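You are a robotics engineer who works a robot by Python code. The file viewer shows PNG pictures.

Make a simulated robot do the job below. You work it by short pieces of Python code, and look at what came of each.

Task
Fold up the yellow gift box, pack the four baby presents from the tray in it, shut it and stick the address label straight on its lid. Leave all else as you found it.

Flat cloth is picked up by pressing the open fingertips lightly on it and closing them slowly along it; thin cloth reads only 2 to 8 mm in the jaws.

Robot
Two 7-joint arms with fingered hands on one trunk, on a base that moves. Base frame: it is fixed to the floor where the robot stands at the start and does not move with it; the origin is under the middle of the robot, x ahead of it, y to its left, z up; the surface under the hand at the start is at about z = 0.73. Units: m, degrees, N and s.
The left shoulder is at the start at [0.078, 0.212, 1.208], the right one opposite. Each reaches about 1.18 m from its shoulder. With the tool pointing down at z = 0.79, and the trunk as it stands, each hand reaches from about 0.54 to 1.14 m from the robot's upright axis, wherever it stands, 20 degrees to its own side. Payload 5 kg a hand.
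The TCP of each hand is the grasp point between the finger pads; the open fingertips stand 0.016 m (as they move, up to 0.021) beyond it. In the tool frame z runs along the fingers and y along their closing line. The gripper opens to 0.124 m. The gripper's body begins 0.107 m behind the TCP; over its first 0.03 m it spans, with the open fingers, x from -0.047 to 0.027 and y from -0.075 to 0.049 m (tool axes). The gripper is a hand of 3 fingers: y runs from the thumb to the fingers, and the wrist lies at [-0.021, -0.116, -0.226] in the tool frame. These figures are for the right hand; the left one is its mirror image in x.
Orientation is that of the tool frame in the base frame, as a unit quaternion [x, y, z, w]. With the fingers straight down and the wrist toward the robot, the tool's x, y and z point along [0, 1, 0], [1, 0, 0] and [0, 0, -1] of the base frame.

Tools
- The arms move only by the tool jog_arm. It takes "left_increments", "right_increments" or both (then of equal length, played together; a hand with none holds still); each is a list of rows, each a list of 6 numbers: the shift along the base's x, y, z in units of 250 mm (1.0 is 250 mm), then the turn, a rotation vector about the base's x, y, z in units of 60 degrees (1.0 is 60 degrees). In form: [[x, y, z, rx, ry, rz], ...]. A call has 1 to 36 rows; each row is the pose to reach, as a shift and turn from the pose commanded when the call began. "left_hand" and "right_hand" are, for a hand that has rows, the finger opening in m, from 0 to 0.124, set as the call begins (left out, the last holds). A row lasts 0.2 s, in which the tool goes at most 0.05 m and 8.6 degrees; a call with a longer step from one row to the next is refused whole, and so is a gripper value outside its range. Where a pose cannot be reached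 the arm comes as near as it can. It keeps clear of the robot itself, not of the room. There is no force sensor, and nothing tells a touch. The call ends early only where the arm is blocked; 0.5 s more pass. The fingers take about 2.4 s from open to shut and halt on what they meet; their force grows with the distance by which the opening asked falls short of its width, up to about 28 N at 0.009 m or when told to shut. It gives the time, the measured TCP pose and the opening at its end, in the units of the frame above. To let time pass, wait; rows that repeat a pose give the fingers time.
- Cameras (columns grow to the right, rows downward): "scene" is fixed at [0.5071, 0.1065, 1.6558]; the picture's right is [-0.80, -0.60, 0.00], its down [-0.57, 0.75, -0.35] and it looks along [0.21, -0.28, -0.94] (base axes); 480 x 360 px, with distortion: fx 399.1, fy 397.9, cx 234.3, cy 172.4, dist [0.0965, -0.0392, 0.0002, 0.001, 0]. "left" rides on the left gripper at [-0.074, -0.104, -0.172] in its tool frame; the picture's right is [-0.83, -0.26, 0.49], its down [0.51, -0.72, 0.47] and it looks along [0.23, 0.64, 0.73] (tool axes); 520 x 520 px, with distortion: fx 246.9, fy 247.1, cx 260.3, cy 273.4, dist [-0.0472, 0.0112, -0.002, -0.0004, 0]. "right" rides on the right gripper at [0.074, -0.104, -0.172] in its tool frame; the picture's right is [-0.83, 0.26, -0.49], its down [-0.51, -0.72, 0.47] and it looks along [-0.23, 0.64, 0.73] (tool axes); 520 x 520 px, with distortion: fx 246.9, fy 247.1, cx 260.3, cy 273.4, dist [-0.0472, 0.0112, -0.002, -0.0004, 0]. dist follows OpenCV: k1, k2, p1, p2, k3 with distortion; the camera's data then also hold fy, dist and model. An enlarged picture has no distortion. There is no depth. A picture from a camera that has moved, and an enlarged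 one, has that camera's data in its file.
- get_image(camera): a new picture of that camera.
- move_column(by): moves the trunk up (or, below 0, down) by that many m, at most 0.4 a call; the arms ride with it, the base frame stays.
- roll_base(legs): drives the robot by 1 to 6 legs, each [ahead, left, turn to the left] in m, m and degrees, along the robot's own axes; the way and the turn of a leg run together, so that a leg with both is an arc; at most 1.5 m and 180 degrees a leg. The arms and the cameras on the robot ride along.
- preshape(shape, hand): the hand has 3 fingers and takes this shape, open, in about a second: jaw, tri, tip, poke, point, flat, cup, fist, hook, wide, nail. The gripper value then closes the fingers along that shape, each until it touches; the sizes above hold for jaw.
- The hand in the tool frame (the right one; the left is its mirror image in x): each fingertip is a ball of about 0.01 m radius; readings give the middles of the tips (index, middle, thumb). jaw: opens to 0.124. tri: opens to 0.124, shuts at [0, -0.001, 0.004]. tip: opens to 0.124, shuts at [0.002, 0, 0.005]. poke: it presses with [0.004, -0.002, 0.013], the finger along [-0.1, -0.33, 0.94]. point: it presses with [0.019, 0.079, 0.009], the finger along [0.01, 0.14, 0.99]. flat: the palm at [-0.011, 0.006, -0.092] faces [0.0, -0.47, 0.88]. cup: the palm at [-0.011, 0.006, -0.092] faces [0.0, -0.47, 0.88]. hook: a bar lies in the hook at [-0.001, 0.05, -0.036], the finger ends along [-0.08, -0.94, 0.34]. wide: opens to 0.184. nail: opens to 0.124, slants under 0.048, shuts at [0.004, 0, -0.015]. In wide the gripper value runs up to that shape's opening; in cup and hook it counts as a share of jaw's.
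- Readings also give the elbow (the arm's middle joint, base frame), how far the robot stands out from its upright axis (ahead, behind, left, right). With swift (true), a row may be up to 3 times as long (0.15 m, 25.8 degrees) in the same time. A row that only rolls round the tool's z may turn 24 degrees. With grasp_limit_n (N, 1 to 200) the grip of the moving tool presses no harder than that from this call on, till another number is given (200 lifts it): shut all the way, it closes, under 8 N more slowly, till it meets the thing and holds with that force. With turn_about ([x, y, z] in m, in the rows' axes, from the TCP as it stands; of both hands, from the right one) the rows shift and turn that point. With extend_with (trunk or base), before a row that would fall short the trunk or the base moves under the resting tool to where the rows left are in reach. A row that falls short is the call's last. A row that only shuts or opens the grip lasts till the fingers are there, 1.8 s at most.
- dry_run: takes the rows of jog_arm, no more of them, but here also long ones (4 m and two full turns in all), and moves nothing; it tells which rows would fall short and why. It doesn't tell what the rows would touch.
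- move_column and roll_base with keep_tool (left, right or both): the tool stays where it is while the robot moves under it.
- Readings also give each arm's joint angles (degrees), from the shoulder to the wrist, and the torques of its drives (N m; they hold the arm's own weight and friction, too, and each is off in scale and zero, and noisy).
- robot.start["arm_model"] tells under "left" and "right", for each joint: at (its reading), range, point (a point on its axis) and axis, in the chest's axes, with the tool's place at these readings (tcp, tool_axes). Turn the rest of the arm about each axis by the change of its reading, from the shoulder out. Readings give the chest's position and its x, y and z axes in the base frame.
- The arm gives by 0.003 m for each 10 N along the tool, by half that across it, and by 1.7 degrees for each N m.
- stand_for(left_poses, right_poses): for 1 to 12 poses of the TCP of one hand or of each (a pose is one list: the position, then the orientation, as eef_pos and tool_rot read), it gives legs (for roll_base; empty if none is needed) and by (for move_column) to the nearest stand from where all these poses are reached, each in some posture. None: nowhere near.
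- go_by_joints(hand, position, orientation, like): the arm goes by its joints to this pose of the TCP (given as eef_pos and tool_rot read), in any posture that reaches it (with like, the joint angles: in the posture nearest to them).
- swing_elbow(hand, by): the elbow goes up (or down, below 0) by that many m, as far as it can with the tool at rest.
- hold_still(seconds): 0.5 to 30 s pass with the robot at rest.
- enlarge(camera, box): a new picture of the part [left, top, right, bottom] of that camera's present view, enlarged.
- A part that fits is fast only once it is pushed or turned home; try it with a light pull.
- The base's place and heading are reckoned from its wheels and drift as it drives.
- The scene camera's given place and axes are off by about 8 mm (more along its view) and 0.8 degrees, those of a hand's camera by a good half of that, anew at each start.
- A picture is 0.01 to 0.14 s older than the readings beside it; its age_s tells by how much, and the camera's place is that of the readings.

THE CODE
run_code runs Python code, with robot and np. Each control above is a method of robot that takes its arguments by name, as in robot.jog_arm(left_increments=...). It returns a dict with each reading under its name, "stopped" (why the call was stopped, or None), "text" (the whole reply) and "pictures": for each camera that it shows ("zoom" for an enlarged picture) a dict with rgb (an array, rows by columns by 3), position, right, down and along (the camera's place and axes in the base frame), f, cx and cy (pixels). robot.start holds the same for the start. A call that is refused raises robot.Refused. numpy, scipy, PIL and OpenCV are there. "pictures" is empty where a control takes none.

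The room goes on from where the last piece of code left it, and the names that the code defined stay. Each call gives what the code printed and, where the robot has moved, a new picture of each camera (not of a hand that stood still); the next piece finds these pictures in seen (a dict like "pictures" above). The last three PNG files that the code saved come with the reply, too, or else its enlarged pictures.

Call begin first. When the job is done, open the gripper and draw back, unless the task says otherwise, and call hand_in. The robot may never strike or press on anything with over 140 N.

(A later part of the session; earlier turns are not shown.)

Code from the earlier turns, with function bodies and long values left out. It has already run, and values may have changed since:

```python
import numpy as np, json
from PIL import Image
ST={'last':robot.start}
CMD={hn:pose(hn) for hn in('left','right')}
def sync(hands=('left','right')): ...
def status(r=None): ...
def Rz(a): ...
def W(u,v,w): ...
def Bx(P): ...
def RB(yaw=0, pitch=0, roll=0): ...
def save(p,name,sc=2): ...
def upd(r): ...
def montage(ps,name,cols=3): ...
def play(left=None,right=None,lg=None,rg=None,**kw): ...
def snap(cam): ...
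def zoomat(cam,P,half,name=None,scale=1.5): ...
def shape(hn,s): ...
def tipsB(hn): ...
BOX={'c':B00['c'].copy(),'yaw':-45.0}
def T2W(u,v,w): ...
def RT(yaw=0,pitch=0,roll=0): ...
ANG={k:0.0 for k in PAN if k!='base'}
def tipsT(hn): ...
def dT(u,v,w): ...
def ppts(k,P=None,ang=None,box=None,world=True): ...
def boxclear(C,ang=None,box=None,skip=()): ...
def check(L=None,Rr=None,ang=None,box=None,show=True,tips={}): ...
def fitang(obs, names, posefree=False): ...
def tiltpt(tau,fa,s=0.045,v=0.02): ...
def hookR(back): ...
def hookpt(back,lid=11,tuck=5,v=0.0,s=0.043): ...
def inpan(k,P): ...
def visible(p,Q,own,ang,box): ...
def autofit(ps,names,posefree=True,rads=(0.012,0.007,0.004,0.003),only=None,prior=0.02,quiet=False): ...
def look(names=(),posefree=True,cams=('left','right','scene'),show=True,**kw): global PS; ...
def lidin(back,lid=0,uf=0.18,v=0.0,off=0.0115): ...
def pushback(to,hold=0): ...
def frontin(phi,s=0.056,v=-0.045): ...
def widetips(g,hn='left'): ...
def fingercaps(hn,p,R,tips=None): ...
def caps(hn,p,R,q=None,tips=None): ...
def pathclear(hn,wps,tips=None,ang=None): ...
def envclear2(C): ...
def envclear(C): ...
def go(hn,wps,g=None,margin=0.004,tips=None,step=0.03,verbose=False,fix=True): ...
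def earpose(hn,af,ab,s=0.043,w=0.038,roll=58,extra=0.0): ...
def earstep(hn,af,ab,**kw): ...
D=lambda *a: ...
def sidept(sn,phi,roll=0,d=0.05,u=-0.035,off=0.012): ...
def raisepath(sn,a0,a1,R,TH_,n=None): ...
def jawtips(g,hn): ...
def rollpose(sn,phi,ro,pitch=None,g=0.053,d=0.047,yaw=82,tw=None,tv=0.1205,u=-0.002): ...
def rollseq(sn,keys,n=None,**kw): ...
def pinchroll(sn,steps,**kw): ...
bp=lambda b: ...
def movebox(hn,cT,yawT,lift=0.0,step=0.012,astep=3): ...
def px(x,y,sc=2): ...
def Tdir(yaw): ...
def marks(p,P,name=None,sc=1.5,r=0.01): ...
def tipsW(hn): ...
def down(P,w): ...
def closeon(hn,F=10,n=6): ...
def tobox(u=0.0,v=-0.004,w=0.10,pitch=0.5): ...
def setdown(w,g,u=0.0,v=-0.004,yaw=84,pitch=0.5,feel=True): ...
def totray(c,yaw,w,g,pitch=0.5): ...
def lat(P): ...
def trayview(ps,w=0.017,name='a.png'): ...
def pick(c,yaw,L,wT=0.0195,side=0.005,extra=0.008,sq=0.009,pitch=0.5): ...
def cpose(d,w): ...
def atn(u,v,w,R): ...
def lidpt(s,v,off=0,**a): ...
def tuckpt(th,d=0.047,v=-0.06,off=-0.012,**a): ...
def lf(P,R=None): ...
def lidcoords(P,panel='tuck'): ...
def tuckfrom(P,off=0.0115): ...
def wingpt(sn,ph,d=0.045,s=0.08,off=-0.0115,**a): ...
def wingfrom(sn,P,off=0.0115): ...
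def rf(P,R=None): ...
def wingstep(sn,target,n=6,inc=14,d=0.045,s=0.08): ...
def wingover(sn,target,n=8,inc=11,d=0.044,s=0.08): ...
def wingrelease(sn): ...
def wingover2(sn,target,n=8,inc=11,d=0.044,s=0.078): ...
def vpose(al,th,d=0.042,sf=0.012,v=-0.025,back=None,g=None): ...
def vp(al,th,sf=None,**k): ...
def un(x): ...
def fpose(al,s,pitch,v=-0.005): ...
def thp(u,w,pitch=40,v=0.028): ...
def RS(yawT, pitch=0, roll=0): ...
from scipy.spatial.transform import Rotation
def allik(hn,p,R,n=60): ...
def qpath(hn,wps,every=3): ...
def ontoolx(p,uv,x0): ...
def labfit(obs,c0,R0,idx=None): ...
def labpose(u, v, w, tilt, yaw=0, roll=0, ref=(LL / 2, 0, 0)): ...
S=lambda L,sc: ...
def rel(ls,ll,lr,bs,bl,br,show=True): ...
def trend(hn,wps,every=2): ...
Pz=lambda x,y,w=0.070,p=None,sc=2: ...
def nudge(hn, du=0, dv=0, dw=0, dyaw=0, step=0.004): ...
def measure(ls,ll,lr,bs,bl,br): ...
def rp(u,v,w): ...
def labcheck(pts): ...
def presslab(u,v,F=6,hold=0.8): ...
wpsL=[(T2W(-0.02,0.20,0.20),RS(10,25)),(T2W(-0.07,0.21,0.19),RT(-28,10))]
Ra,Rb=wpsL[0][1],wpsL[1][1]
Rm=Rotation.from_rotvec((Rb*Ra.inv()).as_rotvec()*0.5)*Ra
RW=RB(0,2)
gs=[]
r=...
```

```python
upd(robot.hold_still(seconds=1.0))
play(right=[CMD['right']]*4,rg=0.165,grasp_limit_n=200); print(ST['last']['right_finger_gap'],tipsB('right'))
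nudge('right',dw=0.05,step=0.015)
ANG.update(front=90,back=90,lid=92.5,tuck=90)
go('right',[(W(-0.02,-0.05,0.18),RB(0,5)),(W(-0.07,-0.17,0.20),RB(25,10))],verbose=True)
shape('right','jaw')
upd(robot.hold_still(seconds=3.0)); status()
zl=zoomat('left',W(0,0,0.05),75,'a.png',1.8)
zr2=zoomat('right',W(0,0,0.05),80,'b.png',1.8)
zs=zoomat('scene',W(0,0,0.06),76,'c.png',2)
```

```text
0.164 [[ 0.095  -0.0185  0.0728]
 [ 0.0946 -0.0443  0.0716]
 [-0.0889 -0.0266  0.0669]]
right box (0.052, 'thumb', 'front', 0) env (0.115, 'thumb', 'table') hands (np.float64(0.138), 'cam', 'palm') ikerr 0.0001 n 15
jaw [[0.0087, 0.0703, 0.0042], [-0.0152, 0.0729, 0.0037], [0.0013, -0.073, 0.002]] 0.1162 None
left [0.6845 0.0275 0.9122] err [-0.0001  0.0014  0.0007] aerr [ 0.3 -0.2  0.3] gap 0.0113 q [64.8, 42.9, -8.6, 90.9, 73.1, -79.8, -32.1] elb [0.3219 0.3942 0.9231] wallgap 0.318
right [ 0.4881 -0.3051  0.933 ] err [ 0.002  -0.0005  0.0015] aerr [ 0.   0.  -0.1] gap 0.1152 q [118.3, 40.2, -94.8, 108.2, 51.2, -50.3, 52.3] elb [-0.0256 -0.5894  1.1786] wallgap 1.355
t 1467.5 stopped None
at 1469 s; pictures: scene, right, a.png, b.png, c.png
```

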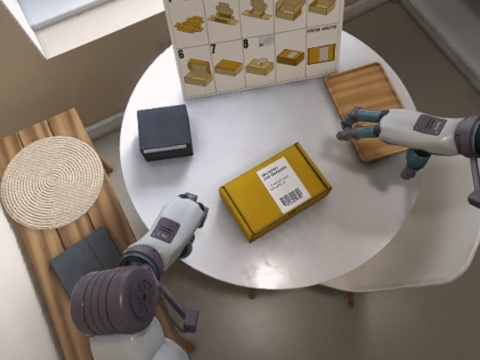

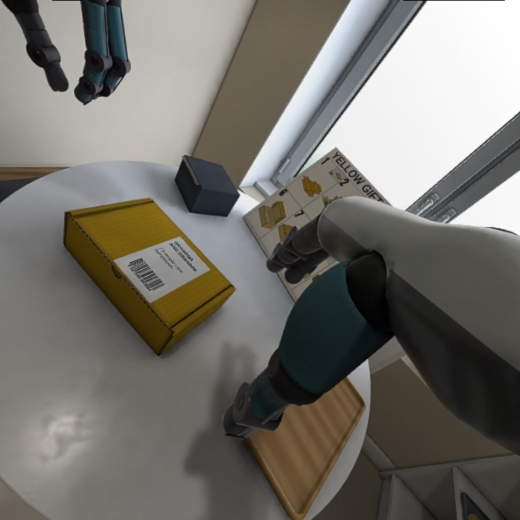

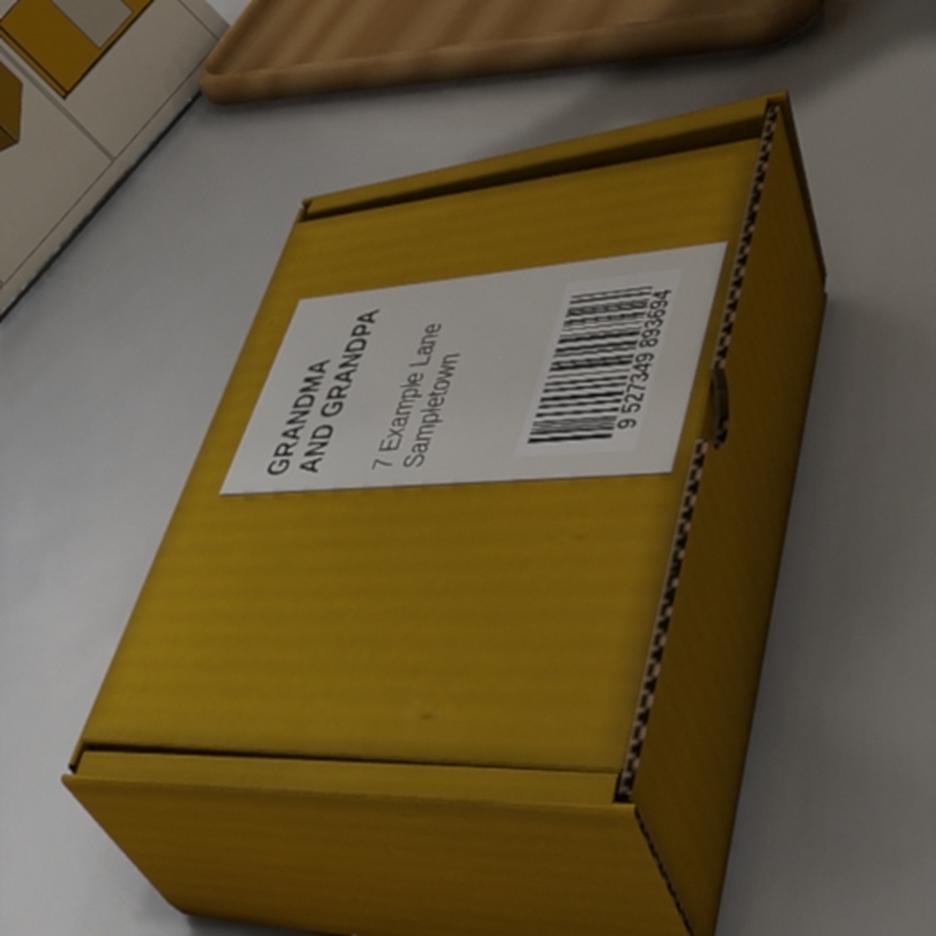

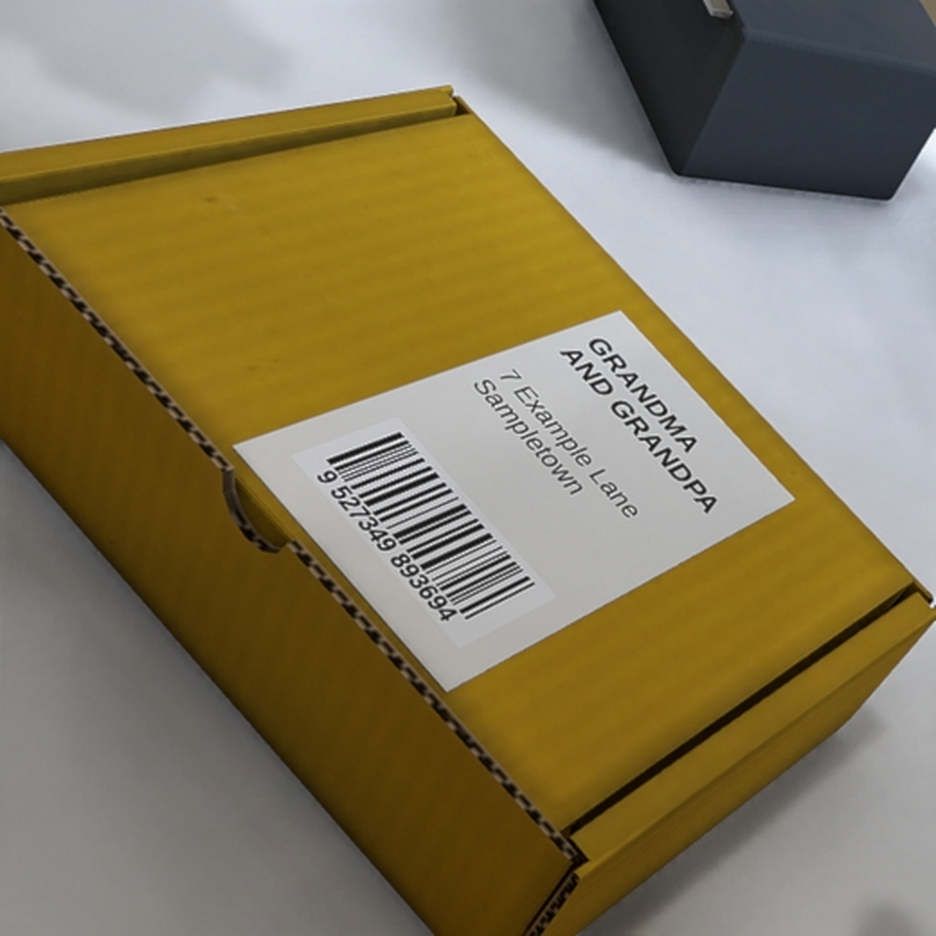

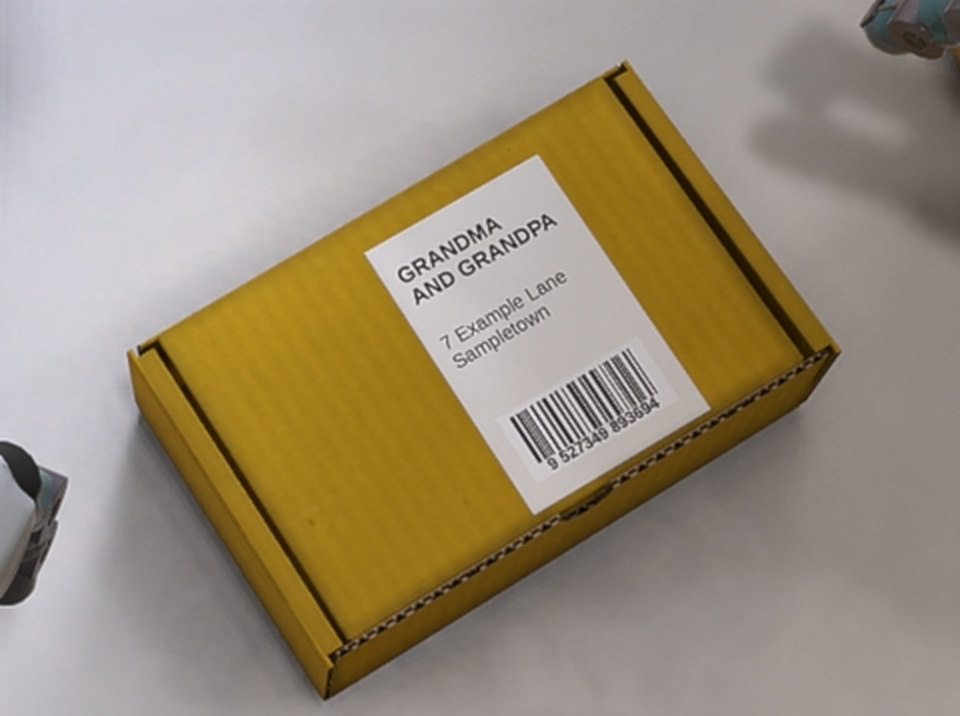

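```python
ls=[(364,252),(538,154),(711,409),(535,515)]; ll=[(219,494),(299,300),(727,241),(672,472)]; lr=[(620,310),(796,498),(448,692),(232,446)]
for nm,o in [('left',[(zl,S(ll,1.8))]),('right',[(zr2,S(lr,1.8))]),('all',[(zl,S(ll,1.8)),(zs,S(ls,2)),(zr2,S(lr,1.8))])]:
    cc,RR_,e=labfit(o,W(0,-0.02,0.068),Rz(BOX['yaw'])); print(nm,Bx(cc).round(4),(Rz(-BOX['yaw'])*RR_).as_euler('ZYX',degrees=True).round(1),e)
Lb=np.array([Bx(Pz(*a,w)) for a,w in zip(ls,(0.0695,0.0695,0.064,0.064))]); Ld=np.array([Bx(Pz(*a,w)) for a,w in zip([(160,339),(603,79),(803,362),(346,640)],(0.070,0.070,0.064,0.064))])
def yw(L): return np.degrees([np.arctan2(L[0,1]-L[3,1],L[0,0]-L[3,0]),np.arctan2(L[1,1]-L[2,1],L[1,0]-L[2,0]),np.arctan2(-(L[0,0]-L[1,0]),L[0,1]-L[1,1]),np.arctan2(-(L[3,0]-L[2,0]),L[3,1]-L[2,1])])
print(Lb.round(4),Ld.round(4),'skew',(yw(Lb).mean()-yw(Ld).mean()).round(2),'offset',(Lb.mean(0)-Ld.mean(0)).round(4))
play(left=[CMD['left']]*2,lg=0.124,grasp_limit_n=200)
wl=[(T2W(-0.16,0.16,0.27),RT(-10,20))]; wr=[(T2W(-0.16,-0.24,0.28),RT(30,20))]
trend('left',wl,3); trend('right',wr,3)
```

```text
left [-0.0018 -0.0164  0.0709] [ 0.5 -2.4  0.3] 0.1
right [-0.0023 -0.0203  0.0718] [ 0.5 -2.2  0.1] 0.1
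all [-0.0009 -0.0192  0.0692] [ 0.4 -2.6  0.2] 1.24
[[ 0.0564  0.0178  0.0695]
 [ 0.0559 -0.0583  0.0695]
 [-0.0582 -0.0588  0.064 ]
 [-0.0585  0.0171  0.064 ]] [[ 0.066   0.0992  0.07  ]
 [ 0.0686 -0.0957  0.07  ]
 [-0.0608 -0.0975  0.064 ]
 [-0.062   0.0984  0.064 ]] skew -0.46 offset [-0.0041 -0.0217 -0.0003]
0 [ 63.  43.  -7.  94.  73. -79. -30.] 0.0 [0.31 0.4  0.92] (0.16, 'fore', 'wall') (np.float64(0.261), 'index', 'index')
3 [ 57.  45.  -2. 103.  71. -76. -21.] 0.0 [0.29 0.43 0.91] (0.144, 'fore', 'wall') (np.float64(0.262), 'index', 'index')
6 [ 52.  47.   3. 112.  68. -75. -12.] 0.0 [0.27 0.45 0.9 ] (0.133, 'fore', 'wall') (np.float64(0.266), 'index', 'index0')
9 [ 47.  47.   8. 120.  65. -74.  -4.] 0.0002 [0.24 0.47 0.9 ] (0.127, 'fore', 'wall') (np.float64(0.274), 'index', 'index0')
0 [118.  41. -94. 111.  48. -52.  56.] 0.0 [-0.03 -0.59  1.18] (0.178, 'thumb', 'table') (np.float64(0.266), 'index', 'index')
3 [118.  44. -93. 120.  42. -58.  64.] 0.0 [-0.05 -0.6   1.18] (0.183, 'thumb', 'chair') (np.float64(0.279), 'index', 'index')
6 [118.  45. -92. 127.  38. -65.  72.] 0.0 [-0.06 -0.6   1.18] (0.175, 'thumb', 'chair') (np.float64(0.295), 'index', 'index0')
9 [118.  46. -91. 134.  34. -73.  78.] 0.0 [-0.07 -0.61  1.18] (0.173, 'thumb', 'chair') (np.float64(0.316), 'index', 'index0')
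12 [118.  46. -91. 141.  32. -82.  84.] 0.0001 [-0.06 -0.61  1.18] (0.175, 'thumb', 'chair') (np.float64(0.342), 'index', 'index0')
14 [ 138.   41. -108.  141.   37.  -78.   98.] 0.0269 [-0.04 -0.59  1.3 ] (0.182, 'thumb', 'chair') (np.float64(0.362), 'index', 'index0')
at 1477 s; pictures: scene, left
```

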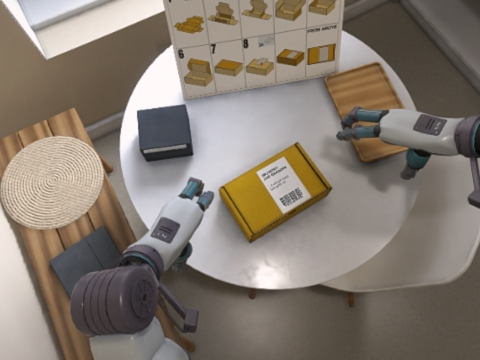

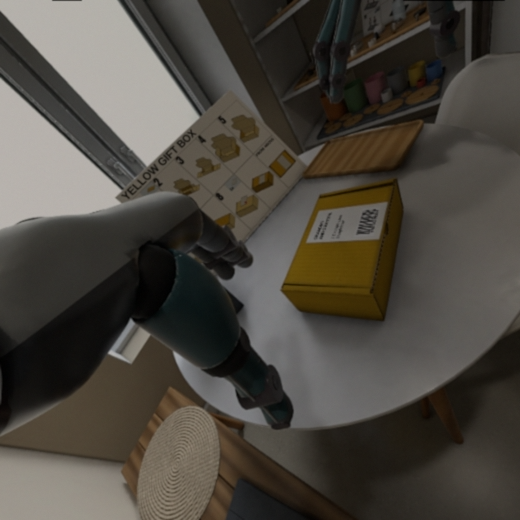

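```python
go('left',wl,verbose=True)
go('right',[(T2W(-0.07,-0.25,0.28),RT(38,16))],g=0.124,verbose=True)
upd(robot.hold_still(seconds=5.0)); status()
pn=snap('scene'); p0=robot.start['pictures']['scene']
montage([np.array(Image.fromarray(x).resize((840,630))) for x in (p0['rgb'],pn['rgb'])],'a.png',2)
zr2=zoomat('right',W(0,0,0.05),70,'b.png',1.6)
zs=zoomat('scene',W(0,0,0.06),76,'c.png',2)
```

```text
left box (0.123, 'index', 'stripL', 0) env (0.126, 'fore', 'wall') hands (np.float64(0.262), 'index', 'index') ikerr 0.0002 n 10
right box (0.139, 'index', 'sideR', 0) env (0.181, 'thumb', 'table') hands (np.float64(0.276), 'index0', 'index') ikerr 0.0002 n 11
left [0.5786 0.0608 1.0021] err [ 0.0001 -0.0007  0.0006] aerr [-0.2  0.  -0.3] gap 0.1186 q [47.2, 47.2, 8.6, 120.2, 65.1, -74.5, -3.7] elb [0.2455 0.4689 0.8948] wallgap 0.282
right [ 0.3522 -0.2916  1.0128] err [-0.      0.0005  0.0013] aerr [ 0.1  0.4 -0.2] gap 0.1152 q [121.9, 52.2, -90.5, 133.2, 42.4, -66.4, 70.9] elb [-0.1153 -0.6243  1.1976] wallgap 1.424
t 1488.8 stopped None
at 1491 s; pictures: scene, right, left, a.png, b.png, c.png
```

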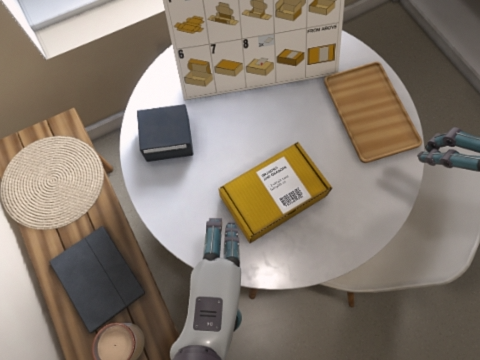

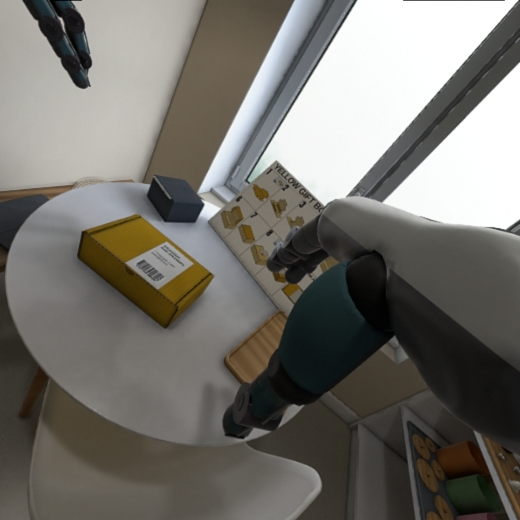

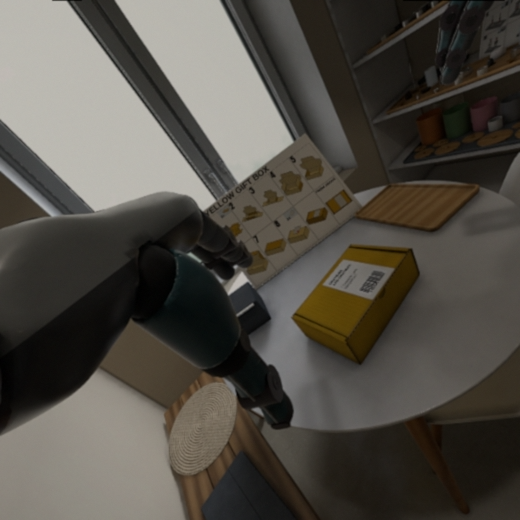

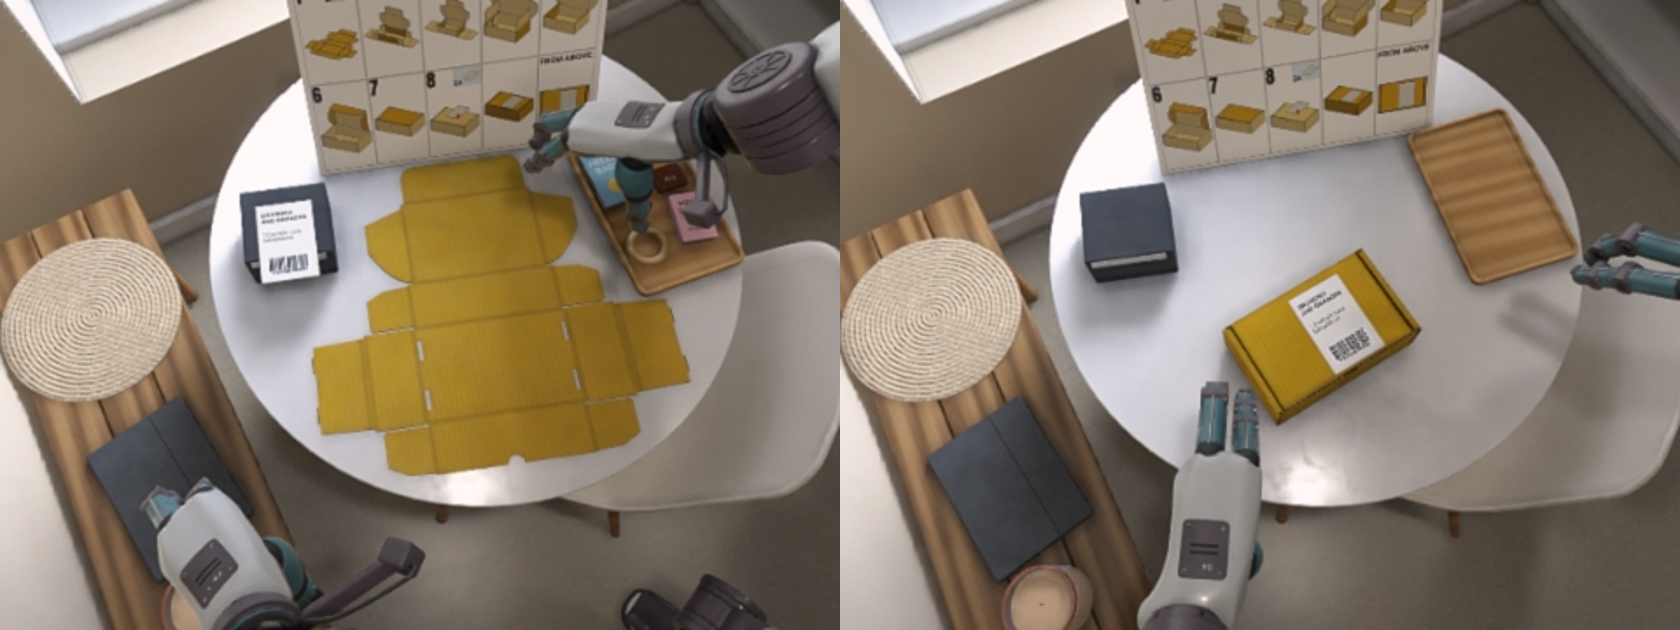

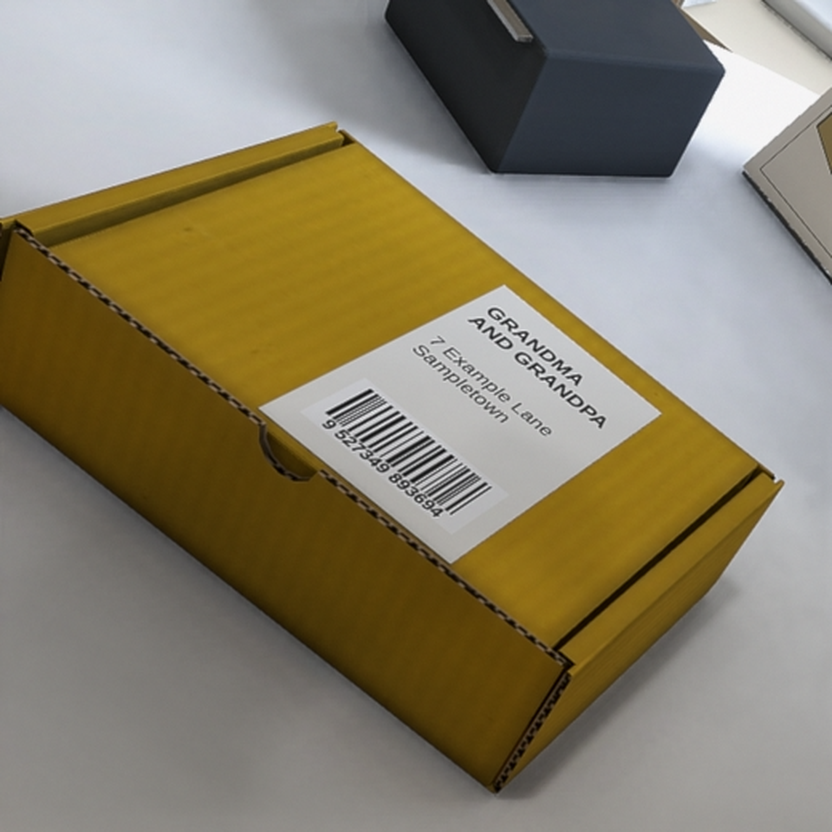

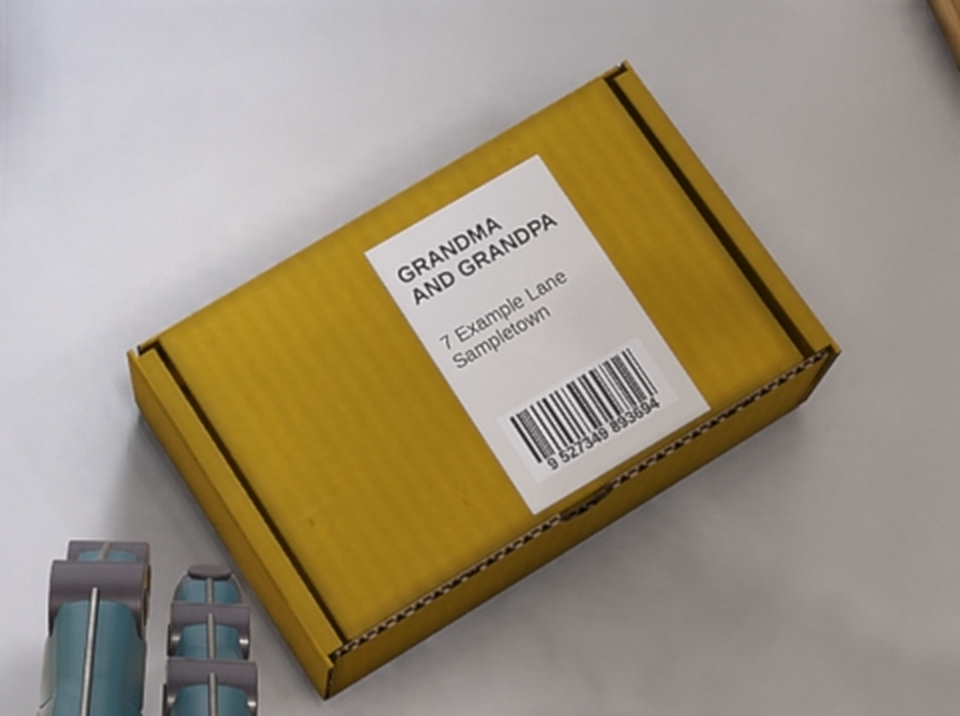

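Request:
hand_in()

```text
Handed in.
```

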